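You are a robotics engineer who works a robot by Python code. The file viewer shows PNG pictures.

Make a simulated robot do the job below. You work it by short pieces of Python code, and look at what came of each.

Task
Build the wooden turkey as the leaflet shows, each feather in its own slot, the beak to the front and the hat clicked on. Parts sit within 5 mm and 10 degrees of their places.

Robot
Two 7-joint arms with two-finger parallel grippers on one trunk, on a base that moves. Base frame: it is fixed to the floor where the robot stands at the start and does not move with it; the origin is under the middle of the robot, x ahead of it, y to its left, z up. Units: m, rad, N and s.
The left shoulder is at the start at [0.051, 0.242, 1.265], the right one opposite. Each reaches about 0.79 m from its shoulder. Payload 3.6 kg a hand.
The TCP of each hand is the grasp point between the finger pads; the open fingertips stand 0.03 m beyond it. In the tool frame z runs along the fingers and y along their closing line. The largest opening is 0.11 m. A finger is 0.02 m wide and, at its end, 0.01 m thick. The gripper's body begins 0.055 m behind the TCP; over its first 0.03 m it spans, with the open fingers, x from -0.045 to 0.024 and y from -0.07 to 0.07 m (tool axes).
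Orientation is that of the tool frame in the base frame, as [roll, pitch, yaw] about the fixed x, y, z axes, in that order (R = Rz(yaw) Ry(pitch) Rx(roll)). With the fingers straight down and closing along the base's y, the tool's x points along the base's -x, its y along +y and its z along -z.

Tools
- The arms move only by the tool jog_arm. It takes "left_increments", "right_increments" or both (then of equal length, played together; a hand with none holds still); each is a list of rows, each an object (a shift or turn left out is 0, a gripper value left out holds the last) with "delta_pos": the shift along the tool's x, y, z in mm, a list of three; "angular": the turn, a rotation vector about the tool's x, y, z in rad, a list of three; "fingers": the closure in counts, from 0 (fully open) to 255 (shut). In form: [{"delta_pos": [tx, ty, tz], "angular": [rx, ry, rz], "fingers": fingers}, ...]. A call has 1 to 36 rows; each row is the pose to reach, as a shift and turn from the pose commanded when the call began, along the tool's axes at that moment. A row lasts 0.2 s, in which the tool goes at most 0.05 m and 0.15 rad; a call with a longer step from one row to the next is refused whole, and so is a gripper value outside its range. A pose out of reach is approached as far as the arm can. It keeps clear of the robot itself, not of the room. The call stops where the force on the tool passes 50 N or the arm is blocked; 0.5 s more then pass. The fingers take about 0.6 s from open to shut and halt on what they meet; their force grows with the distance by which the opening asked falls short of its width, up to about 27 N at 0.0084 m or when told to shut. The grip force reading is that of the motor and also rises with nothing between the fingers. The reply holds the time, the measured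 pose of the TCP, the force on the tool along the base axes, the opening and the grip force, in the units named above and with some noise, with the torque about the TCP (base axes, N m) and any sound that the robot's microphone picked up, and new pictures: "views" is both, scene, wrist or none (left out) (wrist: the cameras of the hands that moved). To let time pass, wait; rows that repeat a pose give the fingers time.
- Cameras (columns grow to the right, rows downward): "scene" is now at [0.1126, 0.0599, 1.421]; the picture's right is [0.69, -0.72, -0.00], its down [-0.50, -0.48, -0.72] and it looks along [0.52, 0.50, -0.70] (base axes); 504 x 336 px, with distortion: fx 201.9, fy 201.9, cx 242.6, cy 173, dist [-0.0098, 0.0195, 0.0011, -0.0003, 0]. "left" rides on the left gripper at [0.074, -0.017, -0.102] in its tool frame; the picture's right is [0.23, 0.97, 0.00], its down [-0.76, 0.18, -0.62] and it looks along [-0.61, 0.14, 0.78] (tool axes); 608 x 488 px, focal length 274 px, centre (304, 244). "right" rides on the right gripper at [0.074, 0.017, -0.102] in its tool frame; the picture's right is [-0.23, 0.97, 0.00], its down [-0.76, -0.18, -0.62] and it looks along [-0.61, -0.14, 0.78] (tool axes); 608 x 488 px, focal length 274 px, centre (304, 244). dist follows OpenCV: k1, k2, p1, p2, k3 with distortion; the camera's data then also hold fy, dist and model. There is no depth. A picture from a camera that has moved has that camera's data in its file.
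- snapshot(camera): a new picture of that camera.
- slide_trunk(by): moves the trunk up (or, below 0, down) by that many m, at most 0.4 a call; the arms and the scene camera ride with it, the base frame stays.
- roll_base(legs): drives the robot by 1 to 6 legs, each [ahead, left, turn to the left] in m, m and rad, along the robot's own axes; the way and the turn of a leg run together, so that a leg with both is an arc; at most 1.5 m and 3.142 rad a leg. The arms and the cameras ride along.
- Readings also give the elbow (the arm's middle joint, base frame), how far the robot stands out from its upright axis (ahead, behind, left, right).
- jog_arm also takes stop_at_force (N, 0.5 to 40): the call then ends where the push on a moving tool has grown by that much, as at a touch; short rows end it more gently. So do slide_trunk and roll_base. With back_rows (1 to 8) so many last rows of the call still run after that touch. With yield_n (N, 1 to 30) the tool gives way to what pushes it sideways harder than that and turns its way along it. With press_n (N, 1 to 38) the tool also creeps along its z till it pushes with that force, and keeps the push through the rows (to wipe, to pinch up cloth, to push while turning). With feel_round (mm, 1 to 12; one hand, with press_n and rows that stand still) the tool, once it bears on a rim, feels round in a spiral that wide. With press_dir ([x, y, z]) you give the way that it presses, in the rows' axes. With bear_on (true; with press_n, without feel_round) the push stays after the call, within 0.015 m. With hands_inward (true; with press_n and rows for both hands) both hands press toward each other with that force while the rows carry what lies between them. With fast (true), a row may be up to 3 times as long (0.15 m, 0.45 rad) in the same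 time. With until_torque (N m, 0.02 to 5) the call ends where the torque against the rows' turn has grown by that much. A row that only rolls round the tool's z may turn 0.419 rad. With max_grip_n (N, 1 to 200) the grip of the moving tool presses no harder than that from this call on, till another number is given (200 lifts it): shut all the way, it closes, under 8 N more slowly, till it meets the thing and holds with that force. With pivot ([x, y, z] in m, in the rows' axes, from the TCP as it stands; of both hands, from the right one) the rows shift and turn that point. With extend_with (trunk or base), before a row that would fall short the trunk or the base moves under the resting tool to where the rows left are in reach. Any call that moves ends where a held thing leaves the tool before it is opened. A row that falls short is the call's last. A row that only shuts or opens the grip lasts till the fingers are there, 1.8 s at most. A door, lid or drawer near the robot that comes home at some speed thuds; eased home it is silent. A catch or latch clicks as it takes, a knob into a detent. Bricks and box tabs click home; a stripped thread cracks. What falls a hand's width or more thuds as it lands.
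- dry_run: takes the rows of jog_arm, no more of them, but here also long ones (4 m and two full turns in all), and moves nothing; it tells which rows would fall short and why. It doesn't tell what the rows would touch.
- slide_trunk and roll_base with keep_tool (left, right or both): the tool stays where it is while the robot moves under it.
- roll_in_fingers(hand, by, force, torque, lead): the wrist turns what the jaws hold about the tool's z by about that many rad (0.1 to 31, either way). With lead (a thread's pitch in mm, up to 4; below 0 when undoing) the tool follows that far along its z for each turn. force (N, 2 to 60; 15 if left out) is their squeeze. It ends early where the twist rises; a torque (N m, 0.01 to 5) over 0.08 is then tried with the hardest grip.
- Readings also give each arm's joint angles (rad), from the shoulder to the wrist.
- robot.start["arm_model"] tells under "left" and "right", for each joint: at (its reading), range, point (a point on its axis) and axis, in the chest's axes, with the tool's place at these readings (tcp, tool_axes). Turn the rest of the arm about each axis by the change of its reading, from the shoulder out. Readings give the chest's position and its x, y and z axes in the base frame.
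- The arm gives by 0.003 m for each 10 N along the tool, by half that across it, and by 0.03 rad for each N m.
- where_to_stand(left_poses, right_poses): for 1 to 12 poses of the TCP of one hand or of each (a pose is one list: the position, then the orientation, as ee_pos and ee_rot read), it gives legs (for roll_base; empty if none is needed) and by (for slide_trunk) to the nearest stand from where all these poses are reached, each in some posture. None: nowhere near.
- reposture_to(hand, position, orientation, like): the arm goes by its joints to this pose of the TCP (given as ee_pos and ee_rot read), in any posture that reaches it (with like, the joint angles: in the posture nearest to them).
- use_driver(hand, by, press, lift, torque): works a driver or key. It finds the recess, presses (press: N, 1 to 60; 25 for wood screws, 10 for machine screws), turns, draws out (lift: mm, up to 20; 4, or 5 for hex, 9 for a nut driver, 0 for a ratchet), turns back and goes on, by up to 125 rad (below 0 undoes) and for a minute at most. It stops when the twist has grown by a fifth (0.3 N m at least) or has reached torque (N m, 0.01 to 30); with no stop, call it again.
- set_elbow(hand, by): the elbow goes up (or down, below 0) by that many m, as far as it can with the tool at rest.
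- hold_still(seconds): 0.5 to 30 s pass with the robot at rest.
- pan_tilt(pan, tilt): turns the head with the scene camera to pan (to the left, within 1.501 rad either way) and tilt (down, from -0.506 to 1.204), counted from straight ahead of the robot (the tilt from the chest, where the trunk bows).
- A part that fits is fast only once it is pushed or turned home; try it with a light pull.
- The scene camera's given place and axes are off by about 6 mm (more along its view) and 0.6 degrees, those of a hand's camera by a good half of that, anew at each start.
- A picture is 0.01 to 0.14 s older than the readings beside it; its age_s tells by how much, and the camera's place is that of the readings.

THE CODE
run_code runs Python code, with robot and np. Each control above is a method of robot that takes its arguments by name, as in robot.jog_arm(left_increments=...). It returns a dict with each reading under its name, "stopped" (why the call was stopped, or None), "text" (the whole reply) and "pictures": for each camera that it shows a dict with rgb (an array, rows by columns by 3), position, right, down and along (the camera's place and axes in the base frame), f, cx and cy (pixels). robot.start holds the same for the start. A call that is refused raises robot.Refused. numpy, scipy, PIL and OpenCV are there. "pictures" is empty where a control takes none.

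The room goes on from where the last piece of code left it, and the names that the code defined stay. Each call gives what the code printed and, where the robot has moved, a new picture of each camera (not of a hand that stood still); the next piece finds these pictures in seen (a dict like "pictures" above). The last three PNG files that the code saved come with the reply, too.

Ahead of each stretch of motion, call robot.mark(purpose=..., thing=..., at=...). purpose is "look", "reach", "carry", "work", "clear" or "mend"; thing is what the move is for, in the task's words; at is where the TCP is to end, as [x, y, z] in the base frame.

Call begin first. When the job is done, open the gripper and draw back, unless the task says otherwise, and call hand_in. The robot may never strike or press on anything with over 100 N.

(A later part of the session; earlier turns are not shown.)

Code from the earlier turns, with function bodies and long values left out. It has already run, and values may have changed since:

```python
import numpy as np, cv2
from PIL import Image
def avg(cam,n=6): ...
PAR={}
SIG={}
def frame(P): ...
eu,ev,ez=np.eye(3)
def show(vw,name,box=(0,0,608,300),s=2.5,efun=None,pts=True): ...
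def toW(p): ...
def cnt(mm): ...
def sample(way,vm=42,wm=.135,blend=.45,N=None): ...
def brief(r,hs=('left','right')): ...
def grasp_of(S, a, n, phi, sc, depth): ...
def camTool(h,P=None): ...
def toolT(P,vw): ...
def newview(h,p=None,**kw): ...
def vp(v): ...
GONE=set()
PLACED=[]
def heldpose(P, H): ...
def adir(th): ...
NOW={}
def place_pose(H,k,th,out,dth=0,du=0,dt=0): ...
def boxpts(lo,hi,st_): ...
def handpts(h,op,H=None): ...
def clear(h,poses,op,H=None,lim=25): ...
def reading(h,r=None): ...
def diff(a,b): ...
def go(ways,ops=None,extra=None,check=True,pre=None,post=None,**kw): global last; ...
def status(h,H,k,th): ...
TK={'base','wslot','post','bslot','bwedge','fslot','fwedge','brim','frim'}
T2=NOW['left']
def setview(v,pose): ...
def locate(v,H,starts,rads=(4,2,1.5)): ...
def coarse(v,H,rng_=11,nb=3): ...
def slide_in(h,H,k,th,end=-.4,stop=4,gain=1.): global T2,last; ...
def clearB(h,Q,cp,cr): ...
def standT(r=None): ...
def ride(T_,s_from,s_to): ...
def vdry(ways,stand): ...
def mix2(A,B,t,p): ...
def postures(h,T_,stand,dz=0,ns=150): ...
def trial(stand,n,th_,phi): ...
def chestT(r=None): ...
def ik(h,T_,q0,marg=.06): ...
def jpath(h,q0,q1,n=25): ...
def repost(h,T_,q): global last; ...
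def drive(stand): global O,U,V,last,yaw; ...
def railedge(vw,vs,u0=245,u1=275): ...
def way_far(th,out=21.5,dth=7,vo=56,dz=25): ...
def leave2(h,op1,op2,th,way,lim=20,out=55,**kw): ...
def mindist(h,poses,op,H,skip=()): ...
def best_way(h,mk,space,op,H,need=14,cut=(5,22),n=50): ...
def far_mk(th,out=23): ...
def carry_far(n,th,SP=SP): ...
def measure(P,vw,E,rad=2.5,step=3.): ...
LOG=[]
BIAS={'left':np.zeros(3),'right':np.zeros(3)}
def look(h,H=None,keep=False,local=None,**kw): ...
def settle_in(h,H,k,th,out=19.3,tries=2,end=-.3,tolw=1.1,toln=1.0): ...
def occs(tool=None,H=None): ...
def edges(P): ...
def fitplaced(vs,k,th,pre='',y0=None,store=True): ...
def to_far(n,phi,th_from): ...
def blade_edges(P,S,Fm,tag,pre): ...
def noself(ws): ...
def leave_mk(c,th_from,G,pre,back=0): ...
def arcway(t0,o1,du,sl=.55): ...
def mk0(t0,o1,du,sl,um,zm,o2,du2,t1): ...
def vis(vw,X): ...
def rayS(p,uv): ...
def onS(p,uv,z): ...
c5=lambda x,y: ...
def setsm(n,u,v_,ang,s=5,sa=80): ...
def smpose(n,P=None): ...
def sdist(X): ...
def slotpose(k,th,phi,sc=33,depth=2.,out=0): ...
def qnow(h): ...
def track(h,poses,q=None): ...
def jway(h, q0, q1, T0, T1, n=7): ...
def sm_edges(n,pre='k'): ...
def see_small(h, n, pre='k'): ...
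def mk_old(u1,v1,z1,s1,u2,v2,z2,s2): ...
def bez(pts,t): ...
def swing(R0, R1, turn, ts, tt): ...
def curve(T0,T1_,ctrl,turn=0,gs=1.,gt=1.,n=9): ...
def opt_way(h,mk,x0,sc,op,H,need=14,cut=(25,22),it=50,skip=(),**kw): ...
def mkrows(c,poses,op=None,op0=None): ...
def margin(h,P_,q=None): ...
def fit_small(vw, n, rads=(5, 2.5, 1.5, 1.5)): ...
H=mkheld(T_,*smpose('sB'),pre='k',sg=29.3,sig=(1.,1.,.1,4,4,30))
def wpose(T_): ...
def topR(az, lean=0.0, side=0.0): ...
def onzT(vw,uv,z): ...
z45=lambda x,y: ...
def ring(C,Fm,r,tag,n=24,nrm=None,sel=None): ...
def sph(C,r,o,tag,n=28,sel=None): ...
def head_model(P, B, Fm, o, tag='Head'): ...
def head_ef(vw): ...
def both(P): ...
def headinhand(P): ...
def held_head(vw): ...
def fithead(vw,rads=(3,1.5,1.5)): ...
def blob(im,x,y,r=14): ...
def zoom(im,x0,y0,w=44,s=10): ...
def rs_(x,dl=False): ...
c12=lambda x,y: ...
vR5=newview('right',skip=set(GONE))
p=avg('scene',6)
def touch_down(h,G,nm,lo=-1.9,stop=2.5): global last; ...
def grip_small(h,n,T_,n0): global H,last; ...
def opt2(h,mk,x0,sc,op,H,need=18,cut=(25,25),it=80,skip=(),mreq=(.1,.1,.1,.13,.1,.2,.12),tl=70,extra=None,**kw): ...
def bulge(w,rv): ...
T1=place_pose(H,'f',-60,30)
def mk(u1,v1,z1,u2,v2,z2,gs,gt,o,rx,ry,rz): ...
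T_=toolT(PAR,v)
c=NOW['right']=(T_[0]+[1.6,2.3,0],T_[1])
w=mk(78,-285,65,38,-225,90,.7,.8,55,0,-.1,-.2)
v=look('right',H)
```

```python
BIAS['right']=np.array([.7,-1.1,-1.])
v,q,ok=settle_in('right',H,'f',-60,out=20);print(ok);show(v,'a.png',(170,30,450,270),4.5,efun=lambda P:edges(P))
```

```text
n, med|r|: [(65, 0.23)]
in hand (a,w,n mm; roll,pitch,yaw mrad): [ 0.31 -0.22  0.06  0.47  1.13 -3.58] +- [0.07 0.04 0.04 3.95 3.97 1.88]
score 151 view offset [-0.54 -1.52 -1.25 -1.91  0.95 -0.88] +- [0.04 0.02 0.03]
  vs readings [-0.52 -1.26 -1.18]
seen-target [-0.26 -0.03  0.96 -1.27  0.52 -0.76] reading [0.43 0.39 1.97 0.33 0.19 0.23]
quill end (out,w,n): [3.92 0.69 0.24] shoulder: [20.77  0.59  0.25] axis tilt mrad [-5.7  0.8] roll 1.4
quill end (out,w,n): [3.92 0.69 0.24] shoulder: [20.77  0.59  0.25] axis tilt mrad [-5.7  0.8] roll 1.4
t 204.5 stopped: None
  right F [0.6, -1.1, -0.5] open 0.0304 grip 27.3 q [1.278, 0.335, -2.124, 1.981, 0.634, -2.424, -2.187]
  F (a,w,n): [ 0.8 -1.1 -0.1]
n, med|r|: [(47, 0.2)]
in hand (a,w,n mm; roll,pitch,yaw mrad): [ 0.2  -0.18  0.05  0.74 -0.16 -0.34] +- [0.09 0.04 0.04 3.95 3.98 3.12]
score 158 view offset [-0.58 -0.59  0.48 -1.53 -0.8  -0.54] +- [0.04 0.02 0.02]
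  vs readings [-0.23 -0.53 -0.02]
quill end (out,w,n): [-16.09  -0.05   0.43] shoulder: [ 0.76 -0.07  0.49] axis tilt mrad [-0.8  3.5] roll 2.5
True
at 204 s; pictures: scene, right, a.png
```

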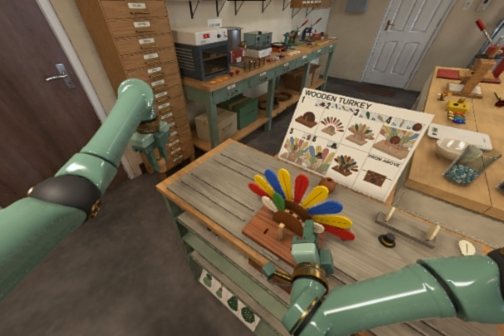

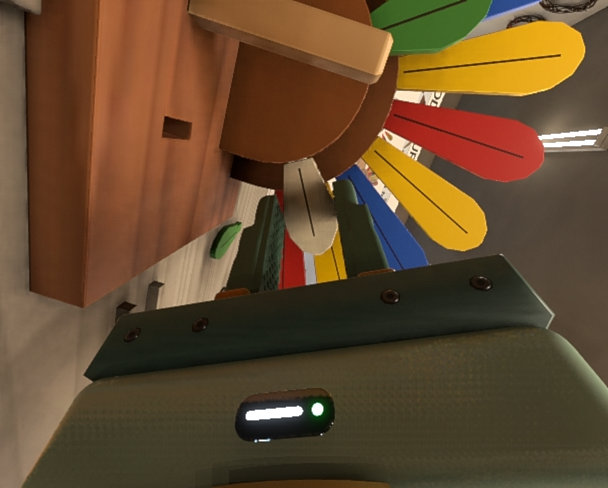

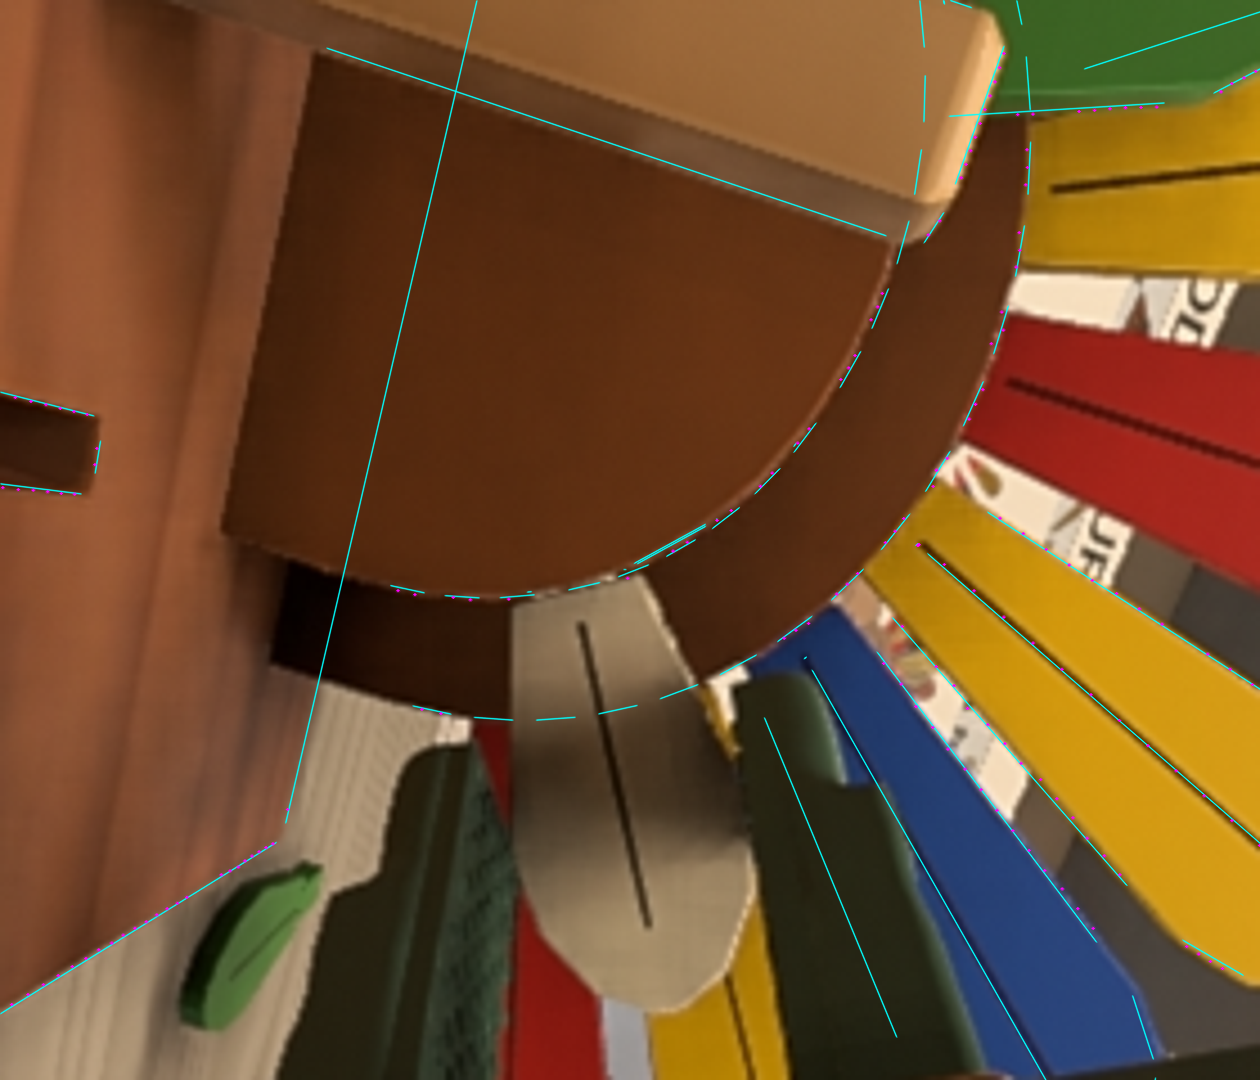

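```python
def prjS(p,X):
    o,F=frame(PAR);Xw=(np.atleast_2d(X)@F.T+o)/1000-np.array(p['position']);c_=Xw@np.stack([p['right'],p['down'],p['along']],1)
    K=np.array([[p['f'],0,p['cx']],[0,p.get('fy',p['f']),p['cy']],[0,0,1]]);return cv2.projectPoints(c_,np.zeros(3),np.zeros(3),K,np.array(p['dist']))[0][:,0]
def wire(p,T_,box,s,boxes,off=(0,0)):
    im=np.ascontiguousarray(np.array(Image.fromarray(p['rgb']).crop(box).resize((int((box[2]-box[0])*s),int((box[3]-box[1])*s)),Image.BICUBIC)))
    f=lambda q:(int((q[0]+off[0]-box[0]+.5)*s),int((q[1]+off[1]-box[1]+.5)*s))
    for lo,hi,col in boxes:
        if hi is None:
            r,z=lo;X=np.array([[r*np.cos(t),r*np.sin(t),z] for t in np.linspace(0,6.283,25)]);q=prjS(p,X@T_[1].T+T_[0])
            for a,b in zip(q,q[1:]): cv2.line(im,f(a),f(b),col,1,cv2.LINE_AA)
            continue
        C=np.array([[x,y,z] for x in(lo[0],hi[0]) for y in(lo[1],hi[1]) for z in(lo[2],hi[2])]);q=prjS(p,C@T_[1].T+T_[0])
        for i in range(8):
            for b in(1,2,4):
                if not i&b: cv2.line(im,f(q[i]),f(q[i|b]),col,1,cv2.LINE_AA)
    return im
pS3=p;p=avg('scene',8)
bx=lambda g:[([-24,-70,-85],[24,70,-55],(255,255,0)),([-10,g,0],[10,g+10,30],(255,0,255)),([-10,-g-10,0],[10,-g,30],(255,0,255)),([-45,-22,-125],[-24,22,-65],(255,0,0)),((46,-130),None,(0,255,255))]
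Image.fromarray(wire(pS3,toolT(PAR,vR5),(395,185,504,300),10,bx(55))).save('a.png')
Image.fromarray(wire(p,NOW['right'],(255,210,385,336),9,bx(15))).save('b.png')
```

```text
at 204 s; pictures: a.png, b.png
```

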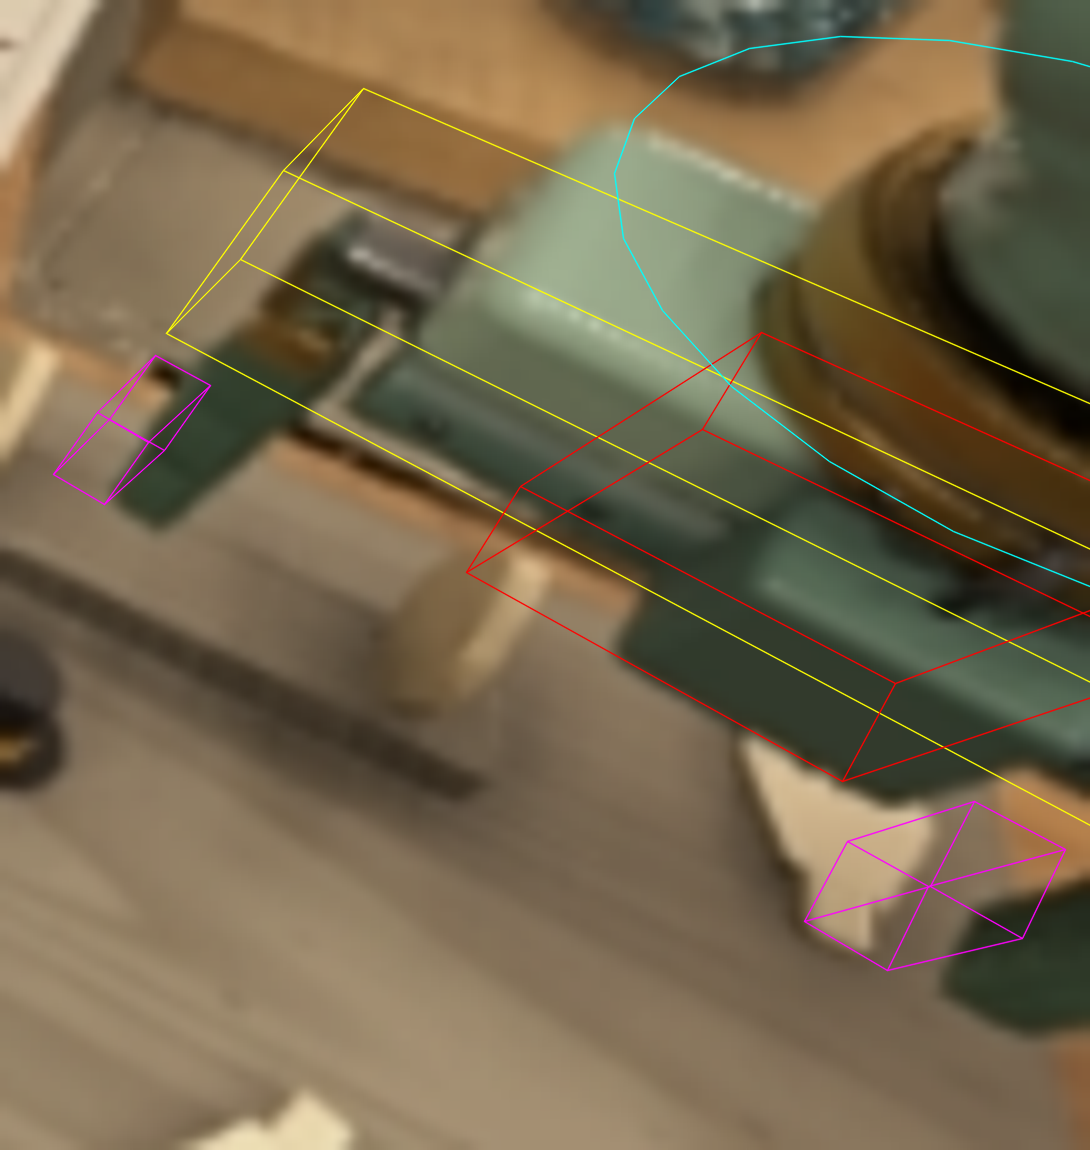

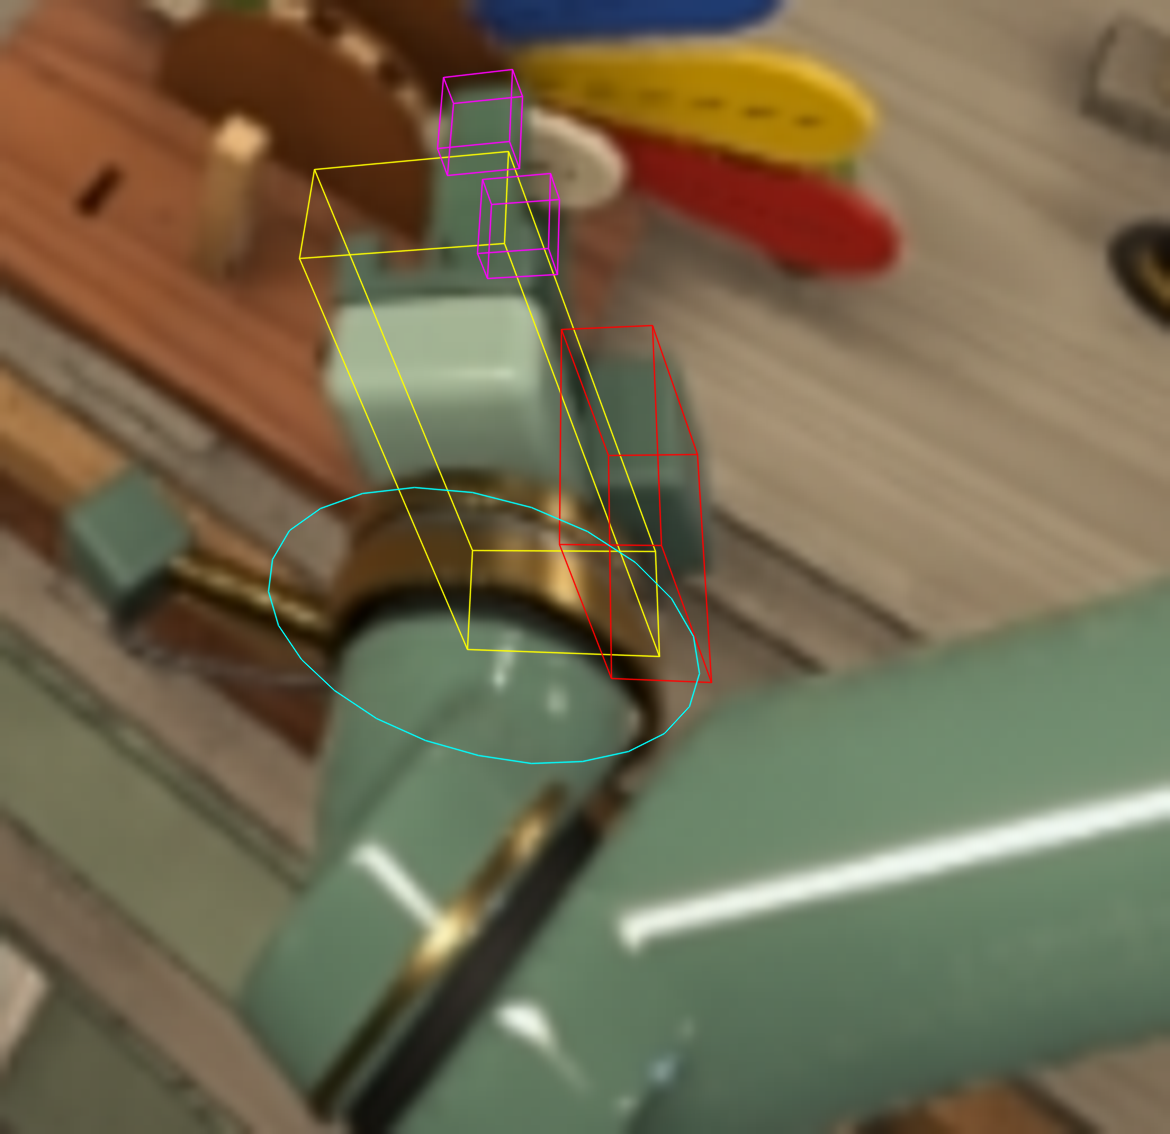

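```python
_hp0=handpts
def handpts(h,op,H=None):
    Pn=_hp0(h,op,H if (H is not None and 'pre' in H) else None);yb=max(56,op/2+16)
    Pn['body']=np.vstack([boxpts([-25,-yb,-108],[25,yb,-55],11),boxpts([-46,-21,-115],[-25,21,-60],10)]);cp,cr,_=camTool(h)
    Pn['cam']=np.vstack([boxpts([-18,-18,-32],[18,18,2],12)@cr.T+cp,np.linspace(cp-cr[:,2]*25,[38,0,-135],5)])
    Pn['wrist']=np.array([[(39 if z>-145 else 54)*np.cos(t),(39 if z>-145 else 54)*np.sin(t),z] for t in np.arange(0,6.28,.4) for z in range(-240,-99,20)])
    if H is not None and 'pts' in H: Pn['held']=H['pts']
    return Pn
PLACED.append(('f',-60,'k'));c0=T2
GC=grasp_of(*smpose('sC'),0,42,2.5);preC=(GC[0]+ez*28+eu*12,GC[1]);clear('right',[GC,preC],46,lim=35)
c=NOW['right']=(c0[0]-adir(-60)*.6,c0[1]);p2=(c[0]+adir(-60)*40,c[1])
def mk(u1,v1,z1,u2,v2,z2,gs,gt,rx,ry,rz): return bulge(curve(p2,preC,[[u1,v1,z1],[u2,v2,z2]],0,abs(gs),abs(gt)),[rx,ry,rz])
w,x=opt2('right',mk,[50,-290,90,230,-300,80,1.2,1.1,0,0,0],[15,15,15,15,15,15,.1,.1,.1,.1,.1],46,None,need=18,cut=(42,15),it=150,tl=50,mreq=(.1,.1,.1,.16,.1,-.1,.12),wm=.14)
```

```text
clear: finger-mat 0.0@0, finger-sC 7.3@0, body-b-72 8.1@0, body-b-54 8.1@0, wrist-b-54 19.5@0, finger-base 24.7@0, body-b-36 25.1@0, wrist-b-36 29.0@0 / 2
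92 tries
clear 18.1 length 487 rows 21 [54.96, -259.12, 85.94, 233.99, -276.45, 96.85, 1.41, 1.21, -0.05, -0.01, -0.19] margins [1.53 0.82 0.44 0.18 0.94 0.38 0.82] end [ 1.44  0.59 -1.61  1.36  1.92 -1.64 -1.52] every row is in reach
at 204 s; pictures: scene
```

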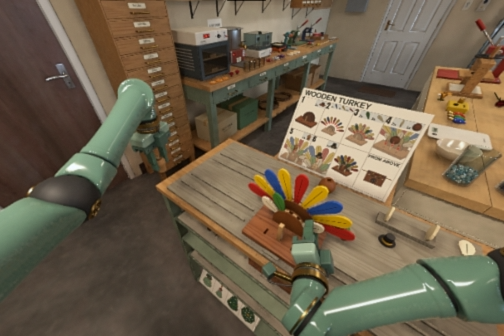

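```python
print(robot.dry_run(right_increments=mkrows(c,sample([c]+[(p_+np.array([-4,-3,3])*min(1,i/2),R_) for i,(p_,R_) in enumerate(w)]+[GC],wm=.14)))['text'][:120])
robot.mark(purpose='clear',thing='small cream feather',at=toW(p2[0]))
rows=mkrows(c0,[c,c]);rows[1]['fingers']=int(cnt(41))
last=robot.jog_arm(right_increments=rows);brief(last,['right'])
robot.mark(purpose='reach',thing='small green feather',at=toW(GC[0]))
go({'right':w},{'right':(46,6)},wm=.14)
vC=newview('right',skip=set(GONE));LOG.append(vC);setview(vC,reading('right'));fit_small(vC,'sC');print(diff(NOW['right'],reading('right')));show(vC,'a.png',(100,0,608,300),3,efun=sm_edges('sC'))
```

```text
every row is in reach
t 205.1 stopped: None
  right F [0.3, 0.6, 0.3] open 0.0412 grip 0.1 q [1.276, 0.33, -2.122, 1.977, 0.635, -2.423, -2.189]
t 209.7 stopped: None
  right F [-1.0, -0.3, -0.3] open 0.0464 grip 0.1 q [1.431, 0.586, -1.597, 1.358, 1.923, -1.662, -1.513]
  reading-target [-1.3   1.74  2.43 -3.13  4.68 -1.37]
n, med|r|: [(74, 0.25)]
{'sCu': (210.04, 0.14), 'sCv': (-136.3, 0.05), 'sCa': (-3035.42, 1.99), 'V89_2': (1.88, 0.31)}
[ 0.    0.    1.15  0.   -0.   -0.  ]
at 210 s; pictures: scene, right, a.png
```

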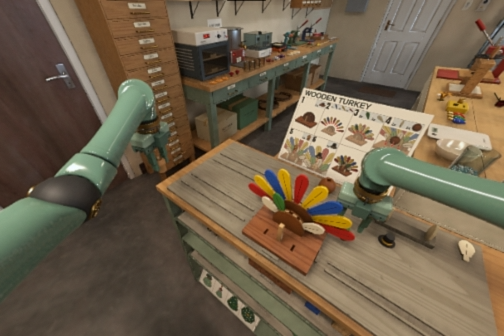

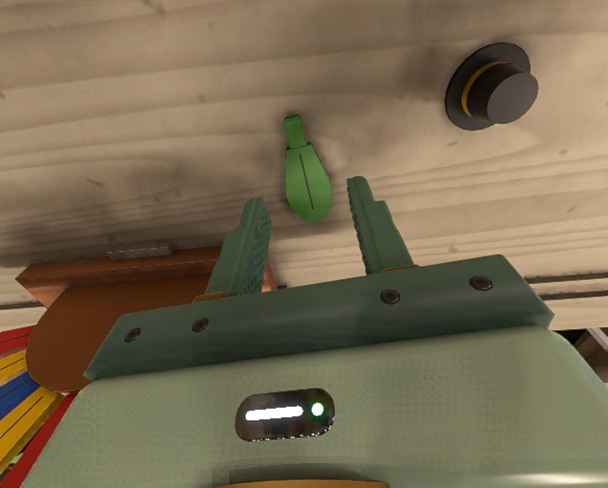

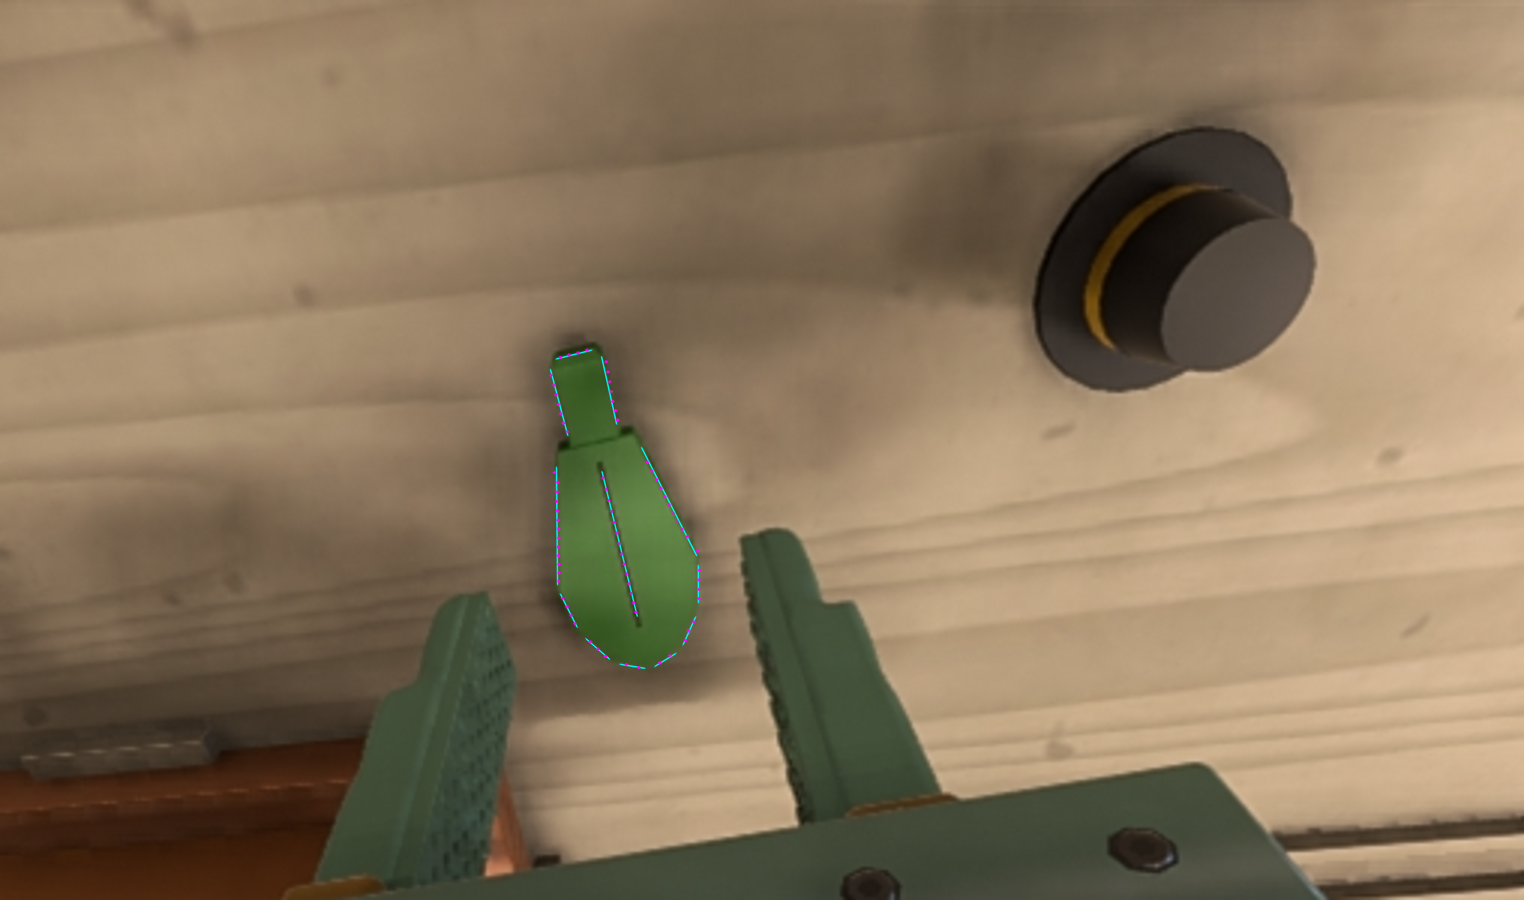

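```python
print('plate back top edge',onzT(vC,(100+200/3-.5,805/3-.5),0).round(1),'foot',onzT(vC,(100+300/3-.5,743/3-.5),-16).round(1))
GC=grasp_of(*smpose('sC'),0,42,2.5);clear('right',sample([NOW['right'],GC],vm=6),46,lim=20)
touch_down('right',GC,'sC',lo=-1.3);v,T_=see_small('right','sC')
show(v,'a.png',(200,100,420,300),5,efun=sm_edges('sC'))
```

```text
plate back top edge [134.  -23.9   0. ] foot [138.6 -47.4 -16. ]
clear: finger-mat 0.0@6, finger-sC 7.3@5, body-b-54 9.7@6, body-b-72 9.7@6 / 7
t 212.9 stopped: stopped in row 11 (right hand): the force on the tool changed by as much as was asked; the commanded pose now lies on the row's line, as far along as the tool got
  right F [0.5, 0.1, 0.7] open 0.0464 grip 0.1 q [1.368, 0.586, -1.6, 1.365, 1.838, -1.59, -1.525]
11 rows; reading-G [ 2.48 -0.16 -0.57  4.89 -2.48  5.09]
n, med|r|: [(84, 0.18)]
deep corner (s,w,above mat) [41.34  0.48 -0.17] +- [0.09 0.06 0.2 ] vs reading [-1.85 -0.33  0.43 -0.12  0.09  2.33]
at 213 s; pictures: scene, right, a.png
```

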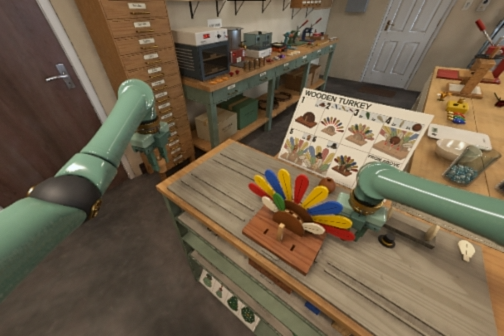

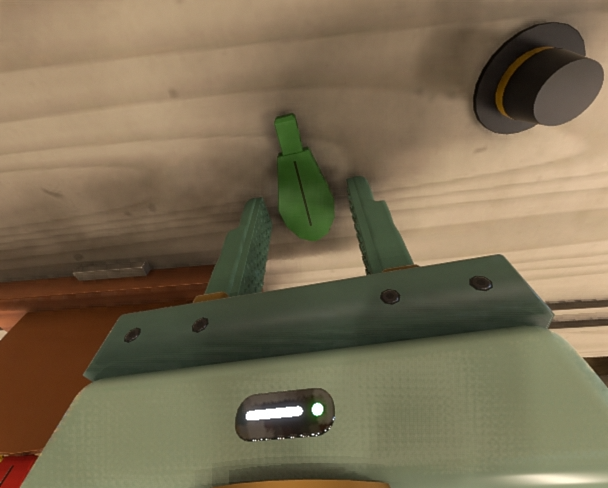

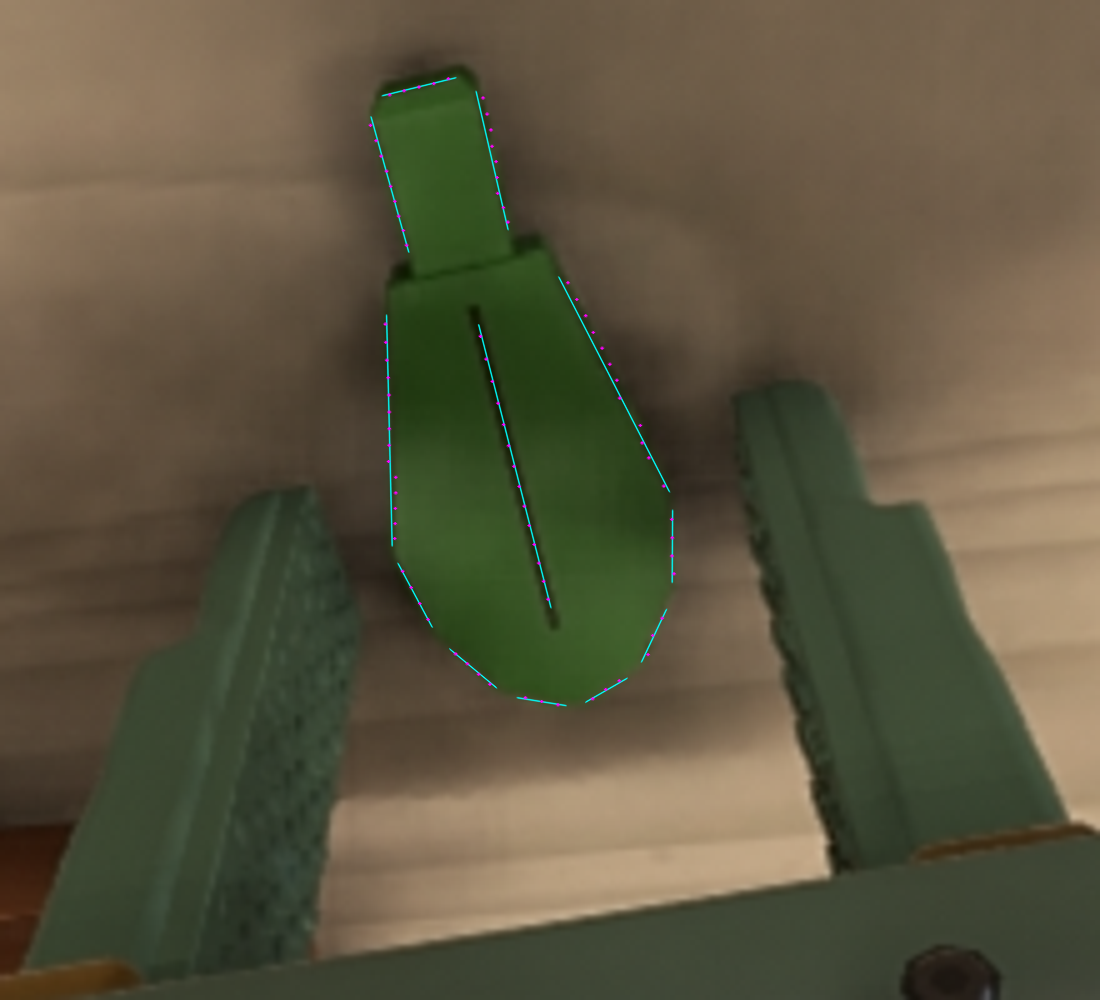

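```python
def sil_edges(P,S,a,n,tag,pre='k'):
    w=np.cross(n,a);E=[];T_=S+n*(2.5+P['vh']);v0,v1=P[pre+'v0'],P[pre+'v1']
    E.append((T_+a*(v0+2),T_+a*(v1-2),'ridge',n,None,tag))
    for s_ in(v0,v1):
        for rep_ in range(2): E.append((T_+a*s_-w*.15,T_+a*s_+w*.15,'edge',n,None,tag))
    for sg in(1,-1):
        vs=[S+sg*w*P[pre+'sw0']/2]+[S+a*(P[pre+'sm']+(P[pre+'Lb']-P[pre+'sm'])*np.sin(t))+sg*w*(P[pre+'wm']/2-.1)*np.cos(t) for t in np.radians([0,30,60,90])]
        for p0,p1,th in [(vs[i],vs[i+1],2.5) for i in range(4)]+[(S-a*15+sg*w*P['qw']/2,S-a*1+sg*w*P['qw']/2,2.3)]:
            d=p1-p0;nn=np.cross(n,d)*sg;nn/=np.linalg.norm(nn)
            for t in(1,-1): E.append((p0+d*.12+t*n*th,p1-d*.12+t*n*th,'sil',t*n,nn,tag))
    return E
def sm_edges(n,pre='k'):
    def ef(P): return sil_edges(P,*smpose(n,P),n,pre)
    return ef
def held_edges(vw,H):
    def ef(P):
        tp,tr=toolT(P,vw);S,Fm=heldpose(P,H);S=tp+tr@S;Fm=tr@Fm;return sil_edges(P,S,Fm[:,0],Fm[:,2],'Held',H['pre'])
    return ef
v,T_=see_small('right','sC');show(v,'b.png',(200,100,420,300),5,efun=sm_edges('sC'))
v=grip_small('right','sC',T_,0.);show(dict(v,M=v['Mh']),'a.png',(200,100,420,300),5,efun=held_edges(v,H))
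```

```text
n, med|r|: [(82, 0.13)]
deep corner (s,w,above mat) [41.12  0.54  0.07] +- [0.14 0.07 0.23] vs reading [-1.65 -0.37  0.69 -0.14 -0.75  1.17]
t 213.4 stopped: None
  right F [0.2, -0.4, 0.8] open 0.0307 grip 27.1 q [1.368, 0.585, -1.6, 1.361, 1.841, -1.592, -1.527]
n, med|r|: [(68, 0.11)]
in hand (a,w,n mm; roll,pitch,yaw mrad): [-0.33  0.3  -0.03  0.99  0.54  3.11] +- [0.08 0.04 0.11 3.84 3.12 1.73]
phi 0.2 corner [41.45  0.2  -2.39]
at 213 s; pictures: scene, right, b.png, a.png
```

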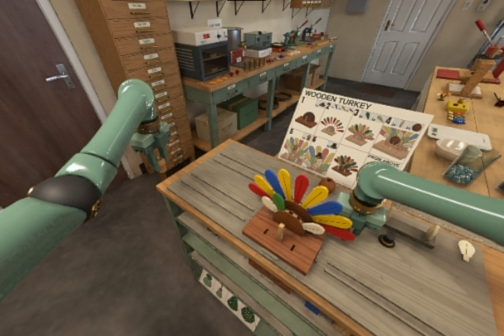

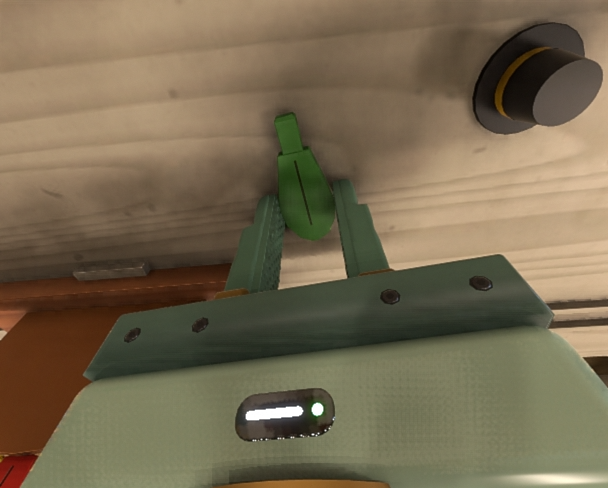

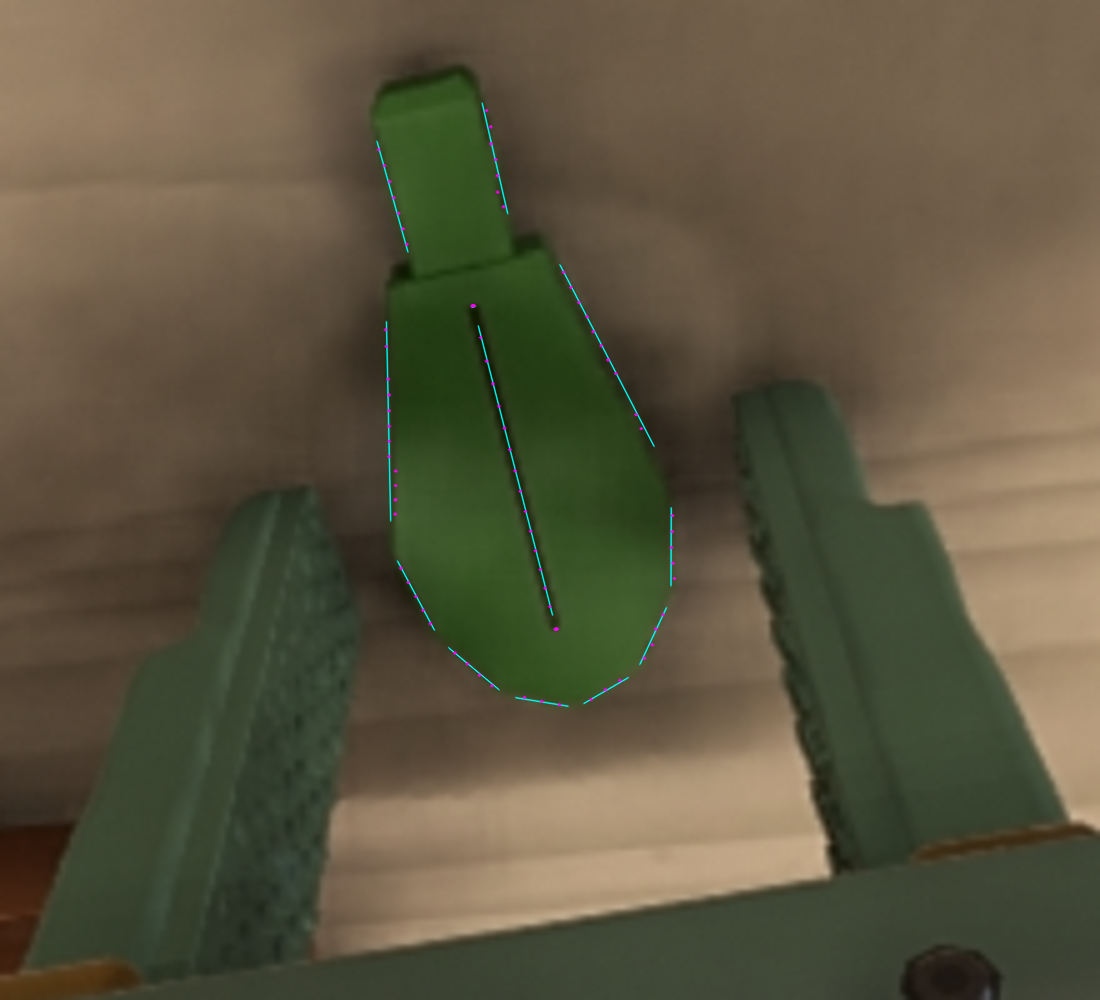

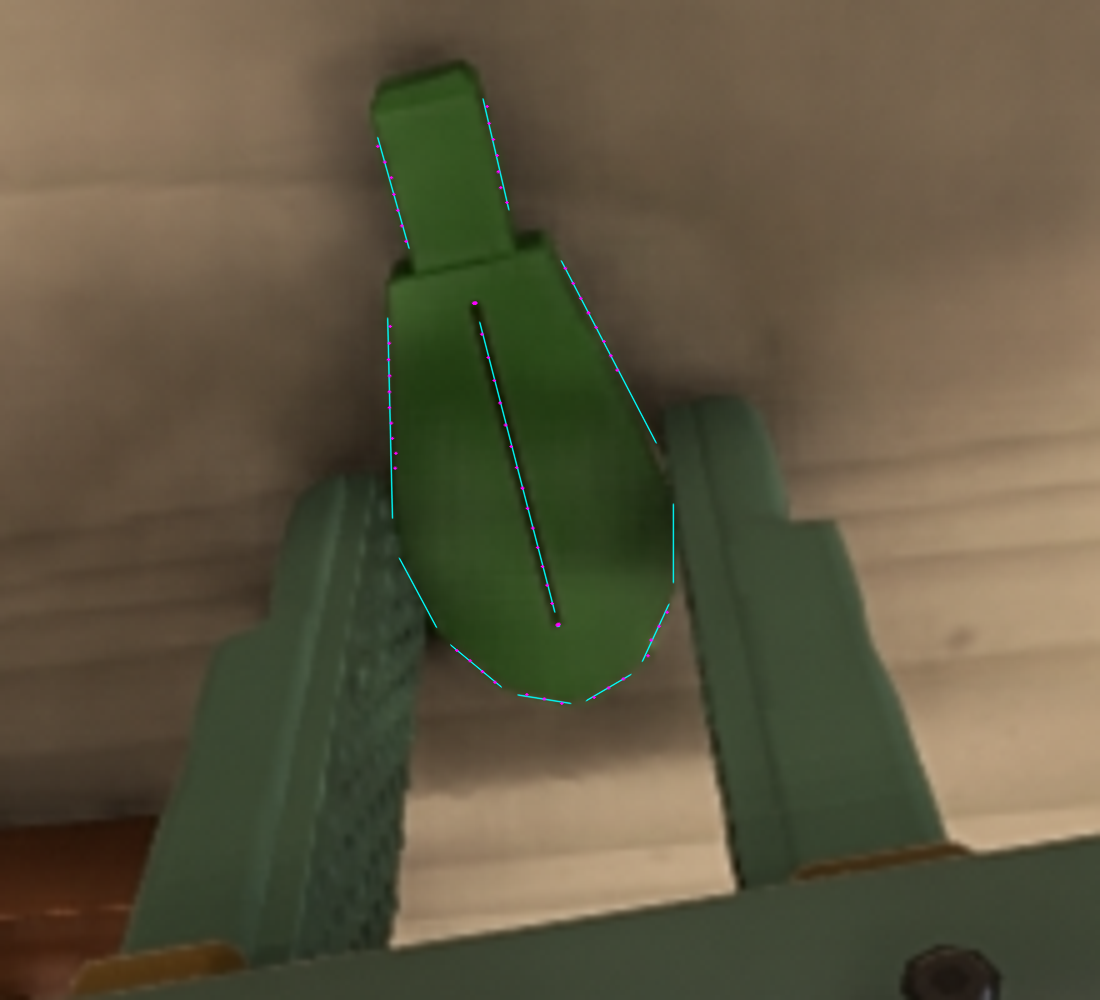

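```python
c=NOW['right'];T1=place_pose(H,'f',-30,30);clear('right',[place_pose(H,'f',-30,o) for o in(30,15,0)],32,H)
def listq(h,T_,st=None,br=-1):
    q,m,el=postures(h,T_,st or standT(),ns=300)
    if not len(q): print('   none');return
    i=np.where(q[:,5]*br>0)[0];i=i[np.argsort(q[i,6])];seen_=[]
    for k in i:
        if all(np.abs(q[k]-s_).max()>.3 for s_ in seen_): print('   ',q[k].round(2).tolist(),m[k].round(2),el[k].round(0).tolist());seen_.append(q[k])
for o in(50,0): print(o);listq('right',place_pose(H,'f',-30,o))
up1=(c[0]+ez*35+eu*12,c[1]);print(swing(up1[1],T1[1],0,1,1)[1])
```

```text
clear: held-arcf -4.0@2, finger-f-60 -1.4@2, held-f-60 8.9@2, cam-mat 16.6@2, held-arcb 19.1@0, finger-arcb 20.0@2, finger-b-18 23.0@0, held-b-36 23.1@0, held-b-18 23.1@0, finger-b+0 23.2@2, finger-b-36 23.3@0, finger-arcf 23.3@2, finger-b-54 23.3@2, held-b-54 24.1@2 / 3
50
    [0.21, -0.02, -0.84, 1.87, -0.91, -1.6, 2.16] 0.38 [-201.0, -331.0, 49.0]
    [0.39, 0.12, -1.04, 1.87, -0.6, -1.92, 2.38] 0.52 [-137.0, -345.0, 63.0]
    [0.57, 0.2, -1.22, 1.87, -0.3, -2.2, 2.61] 0.39 [-87.0, -346.0, 85.0]
    [0.74, 0.25, -1.4, 1.87, 0.05, -2.49, 2.92] 0.08 [-46.0, -341.0, 114.0]
0
    [0.9, 0.17, -1.65, 1.66, 0.44, -2.69, -2.92] 0.08 [-26.0, -304.0, 141.0]
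    [0.22, -0.07, -0.84, 1.66, -0.98, -1.57, 2.32] 0.33 [-204.0, -315.0, 52.0]
    [0.38, 0.05, -1.04, 1.66, -0.68, -1.85, 2.49] 0.45 [-149.0, -326.0, 61.0]
    [0.56, 0.13, -1.25, 1.66, -0.36, -2.13, 2.71] 0.29 [-99.0, -327.0, 82.0]
-2.5103834002812704
at 213 s; pictures: none, as the robot has not moved
```

```python
def mk(u1,v1,z1,u2,v2,z2,gs,gt,o,rx,ry,rz):
    e_=place_pose(H,'f',-30,o);return bulge(curve(up1,(e_[0]-eu*6,e_[1]),[[u1,v1,z1],[u2,v2,z2]],1,abs(gs),abs(gt)),[rx,ry,rz])+[T1]
w,x=opt2('right',mk,[250,-200,190,35,-175,260,.8,1.,62,0,0,0],[15,15,15,12,15,15,.08,.08,3,.08,.08,.08],32,H,need=20,cut=(36,25),it=120,tl=55,mreq=(.1,.1,.1,.2,.1,.25,.25),wm=.14)
if w:
    clear('right',sample([c]+w,vm=10,wm=.05)[3:],32,H)
    for d in([0,0,0],[-6,0,0],[-4,-4,4],[3,4,4]):
        w2=[(p_+np.array(d)*min(1,i/2),R_) for i,(p_,R_) in enumerate(w)];P_=sample([c]+w2,wm=.14);P_+=[(place_pose(H,'f',-30,o)[0]+d,T1[1]) for o in(15,0)];print(len(P_),robot.dry_run(right_increments=mkrows(c,P_[:36]))['text'][:120])
```

```text
80 tries
clear 21.1 length 617 rows 34 [215.88, -225.95, 136.22, 43.2, -175.96, 229.48, 0.77, 1.02, 58.18, 0.01, 0.07, -0.26] margins [ 0.56 -0.3  -0.3   0.31  0.96  0.4  -0.3 ] end [ 2.08 -0.7  -2.87  1.86  1.77 -1.66  3.3 ] every row is in reach
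clear: held-arcf 13.2@89, held-f-60 15.7@89, finger-b-36 18.0@70, finger-f-60 18.2@89, held-arcb 19.1@89, body-b-54 21.0@0, held-b-36 22.6@73, finger-b-18 23.0@89, held-b-18 23.1@89, finger-b-54 23.7@89 / 90
36 every row is in reach
36 every row is in reach
36 every row is in reach
36 every row is in reach
at 213 s; pictures: scene
```

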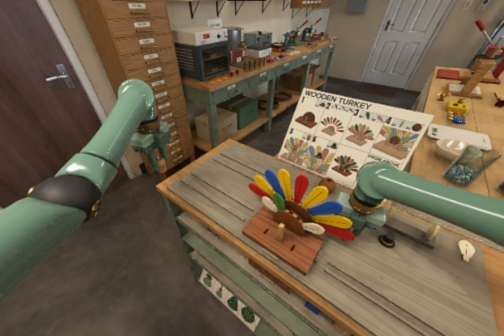

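```python
robot.mark(purpose='carry',thing='small green feather',at=toW(place_pose(H,'f',-30,0)[0]))
go({'right':w},wm=.14)
v=look('right',H);q=status('right',H,'f',-30);show(v,'a.png',(60,0,560,290),3,efun=lambda P:edges(P))
```

```text
t 222.9 stopped: None
  right F [0.7, 0.3, 0.0] open 0.0307 grip 27.0 q [0.169, -0.072, -0.798, 1.791, -1.002, -1.525, 2.187]
  reading-target [ 0.64  0.9  -2.05 -3.72  5.55 -4.74]
n, med|r|: [(71, 0.1)]
in hand (a,w,n mm; roll,pitch,yaw mrad): [-0.61  0.21 -0.05 -0.63  3.42  1.19] +- [0.06 0.04 0.04 3.84 3.08 1.66]
score 106 view offset [ 0.18 -0.41 -1.04 -0.84  5.65  0.25] +- [0.07 0.03 0.02]
  vs readings [ 0.44 -0.5  -0.87]
quill end (out,w,n): [10.54 -1.75 -0.82] shoulder: [27.39 -1.74 -1.  ] axis tilt mrad [  0.3 -10.5] roll -9.5
at 223 s; pictures: scene, right, a.png
```

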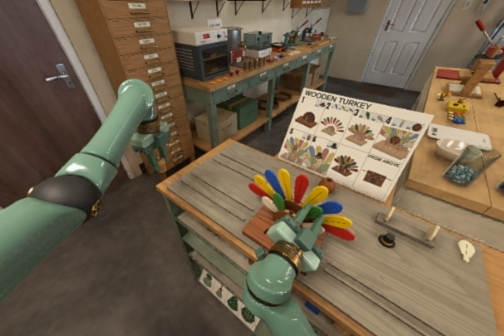

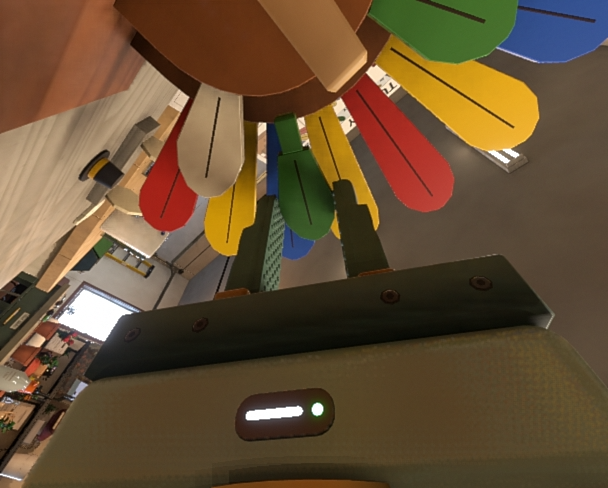

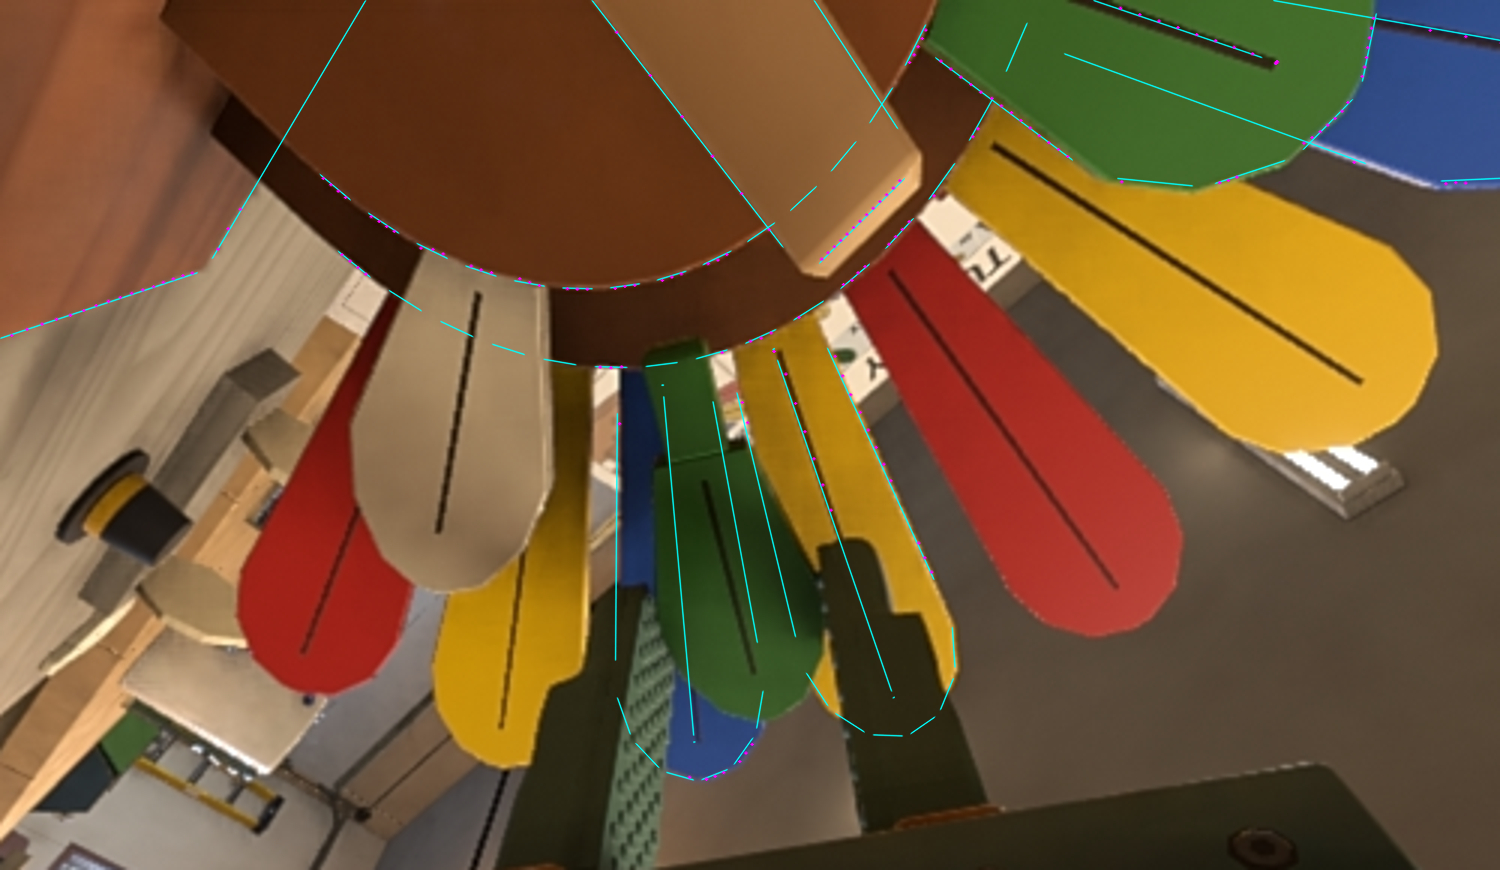

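```python
vv=noself([v]);fitplaced(vv,'f',-60,'k');fitplaced(vv,'b',0,'',y0=20);fitplaced(vv,'b',18,'')
T1=place_pose(H,'f',-30,20.3);go({'right':[T1]},vm=8)
v=look('right',H);print(diff(NOW['right'],T1));q=status('right',H,'f',-30)
if abs(q[1])<1.2 and abs(q[2])<1.: v,q=slide_in('right',H,'f',-30,end=.3,gain=.8)
show(v,'a.png',(170,30,450,270),4.5,efun=lambda P:edges(P))
```

```text
Lf-60 pts 77 shoulder (out,w,n) [ 0.1 -0.3  1. ] lean in plane -3.9, out of plane 0.6 deg middle off [ 0.1 -2.2  1.3]
Lb+0 pts 73 shoulder (out,w,n) [ 0.2  0.2 -0.1] lean in plane 0.0, out of plane 0.0 deg middle off [ 0.2  0.2 -0.1]
Lb+18 pts 69 shoulder (out,w,n) [0.6 0.7 0.2] lean in plane 3.6, out of plane -0.2 deg middle off [0.5 3.9 0. ]
t 223.7 stopped: None
  right F [0.1, 0.2, -0.9] open 0.0307 grip 27.2 q [0.173, -0.079, -0.806, 1.752, -1.031, -1.525, 2.227]
  reading-target [-0.37  0.8   1.05 -0.82 -8.46 -7.3 ]
n, med|r|: [(71, 0.16)]
in hand (a,w,n mm; roll,pitch,yaw mrad): [-0.61  0.21 -0.05  0.17  3.62  1.16] +- [0.06 0.04 0.04 3.86 3.09 1.76]
score 257 view offset [-0.33 -1.66 -0.68  0.74  4.09 -1.23] +- [0.04 0.02 0.02]
  vs readings [-0.18 -1.32 -0.74]
[-0.43  0.26  0.18  1.04 -3.87 -4.27]
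quill end (out,w,n): [3.63 0.32 0.18] shoulder: [20.48  0.3   0.26] axis tilt mrad [-1.1  5.3] roll -1.0
quill end (out,w,n): [3.63 0.32 0.18] shoulder: [20.48  0.3   0.26] axis tilt mrad [-1.1  5.3] roll -1.0
t 226.3 stopped: None
  right F [0.8, 1.0, 1.3] open 0.0307 grip 26.9 q [0.204, -0.077, -0.838, 1.662, -1.018, -1.564, 2.318]
  F (a,w,n): [ 0.8  1.2 -1.1]
n, med|r|: [(41, 0.26)]
in hand (a,w,n mm; roll,pitch,yaw mrad): [-0.81  0.18 -0.02  0.06 -0.66 11.38] +- [0.1  0.05 0.04 3.94 3.88 3.58]
score 242 view offset [-0.28 -0.64 -0.27  1.26 -2.1  -0.05] +- [0.05 0.02 0.01]
  vs readings [-0.55 -0.19 -0.71]
quill end (out,w,n): [-16.82  -0.39  -0.35] shoulder: [ 0.03 -0.26 -0.1 ] axis tilt mrad [ 7.9 15.1] roll 2.9
at 226 s; pictures: scene, right, a.png
```

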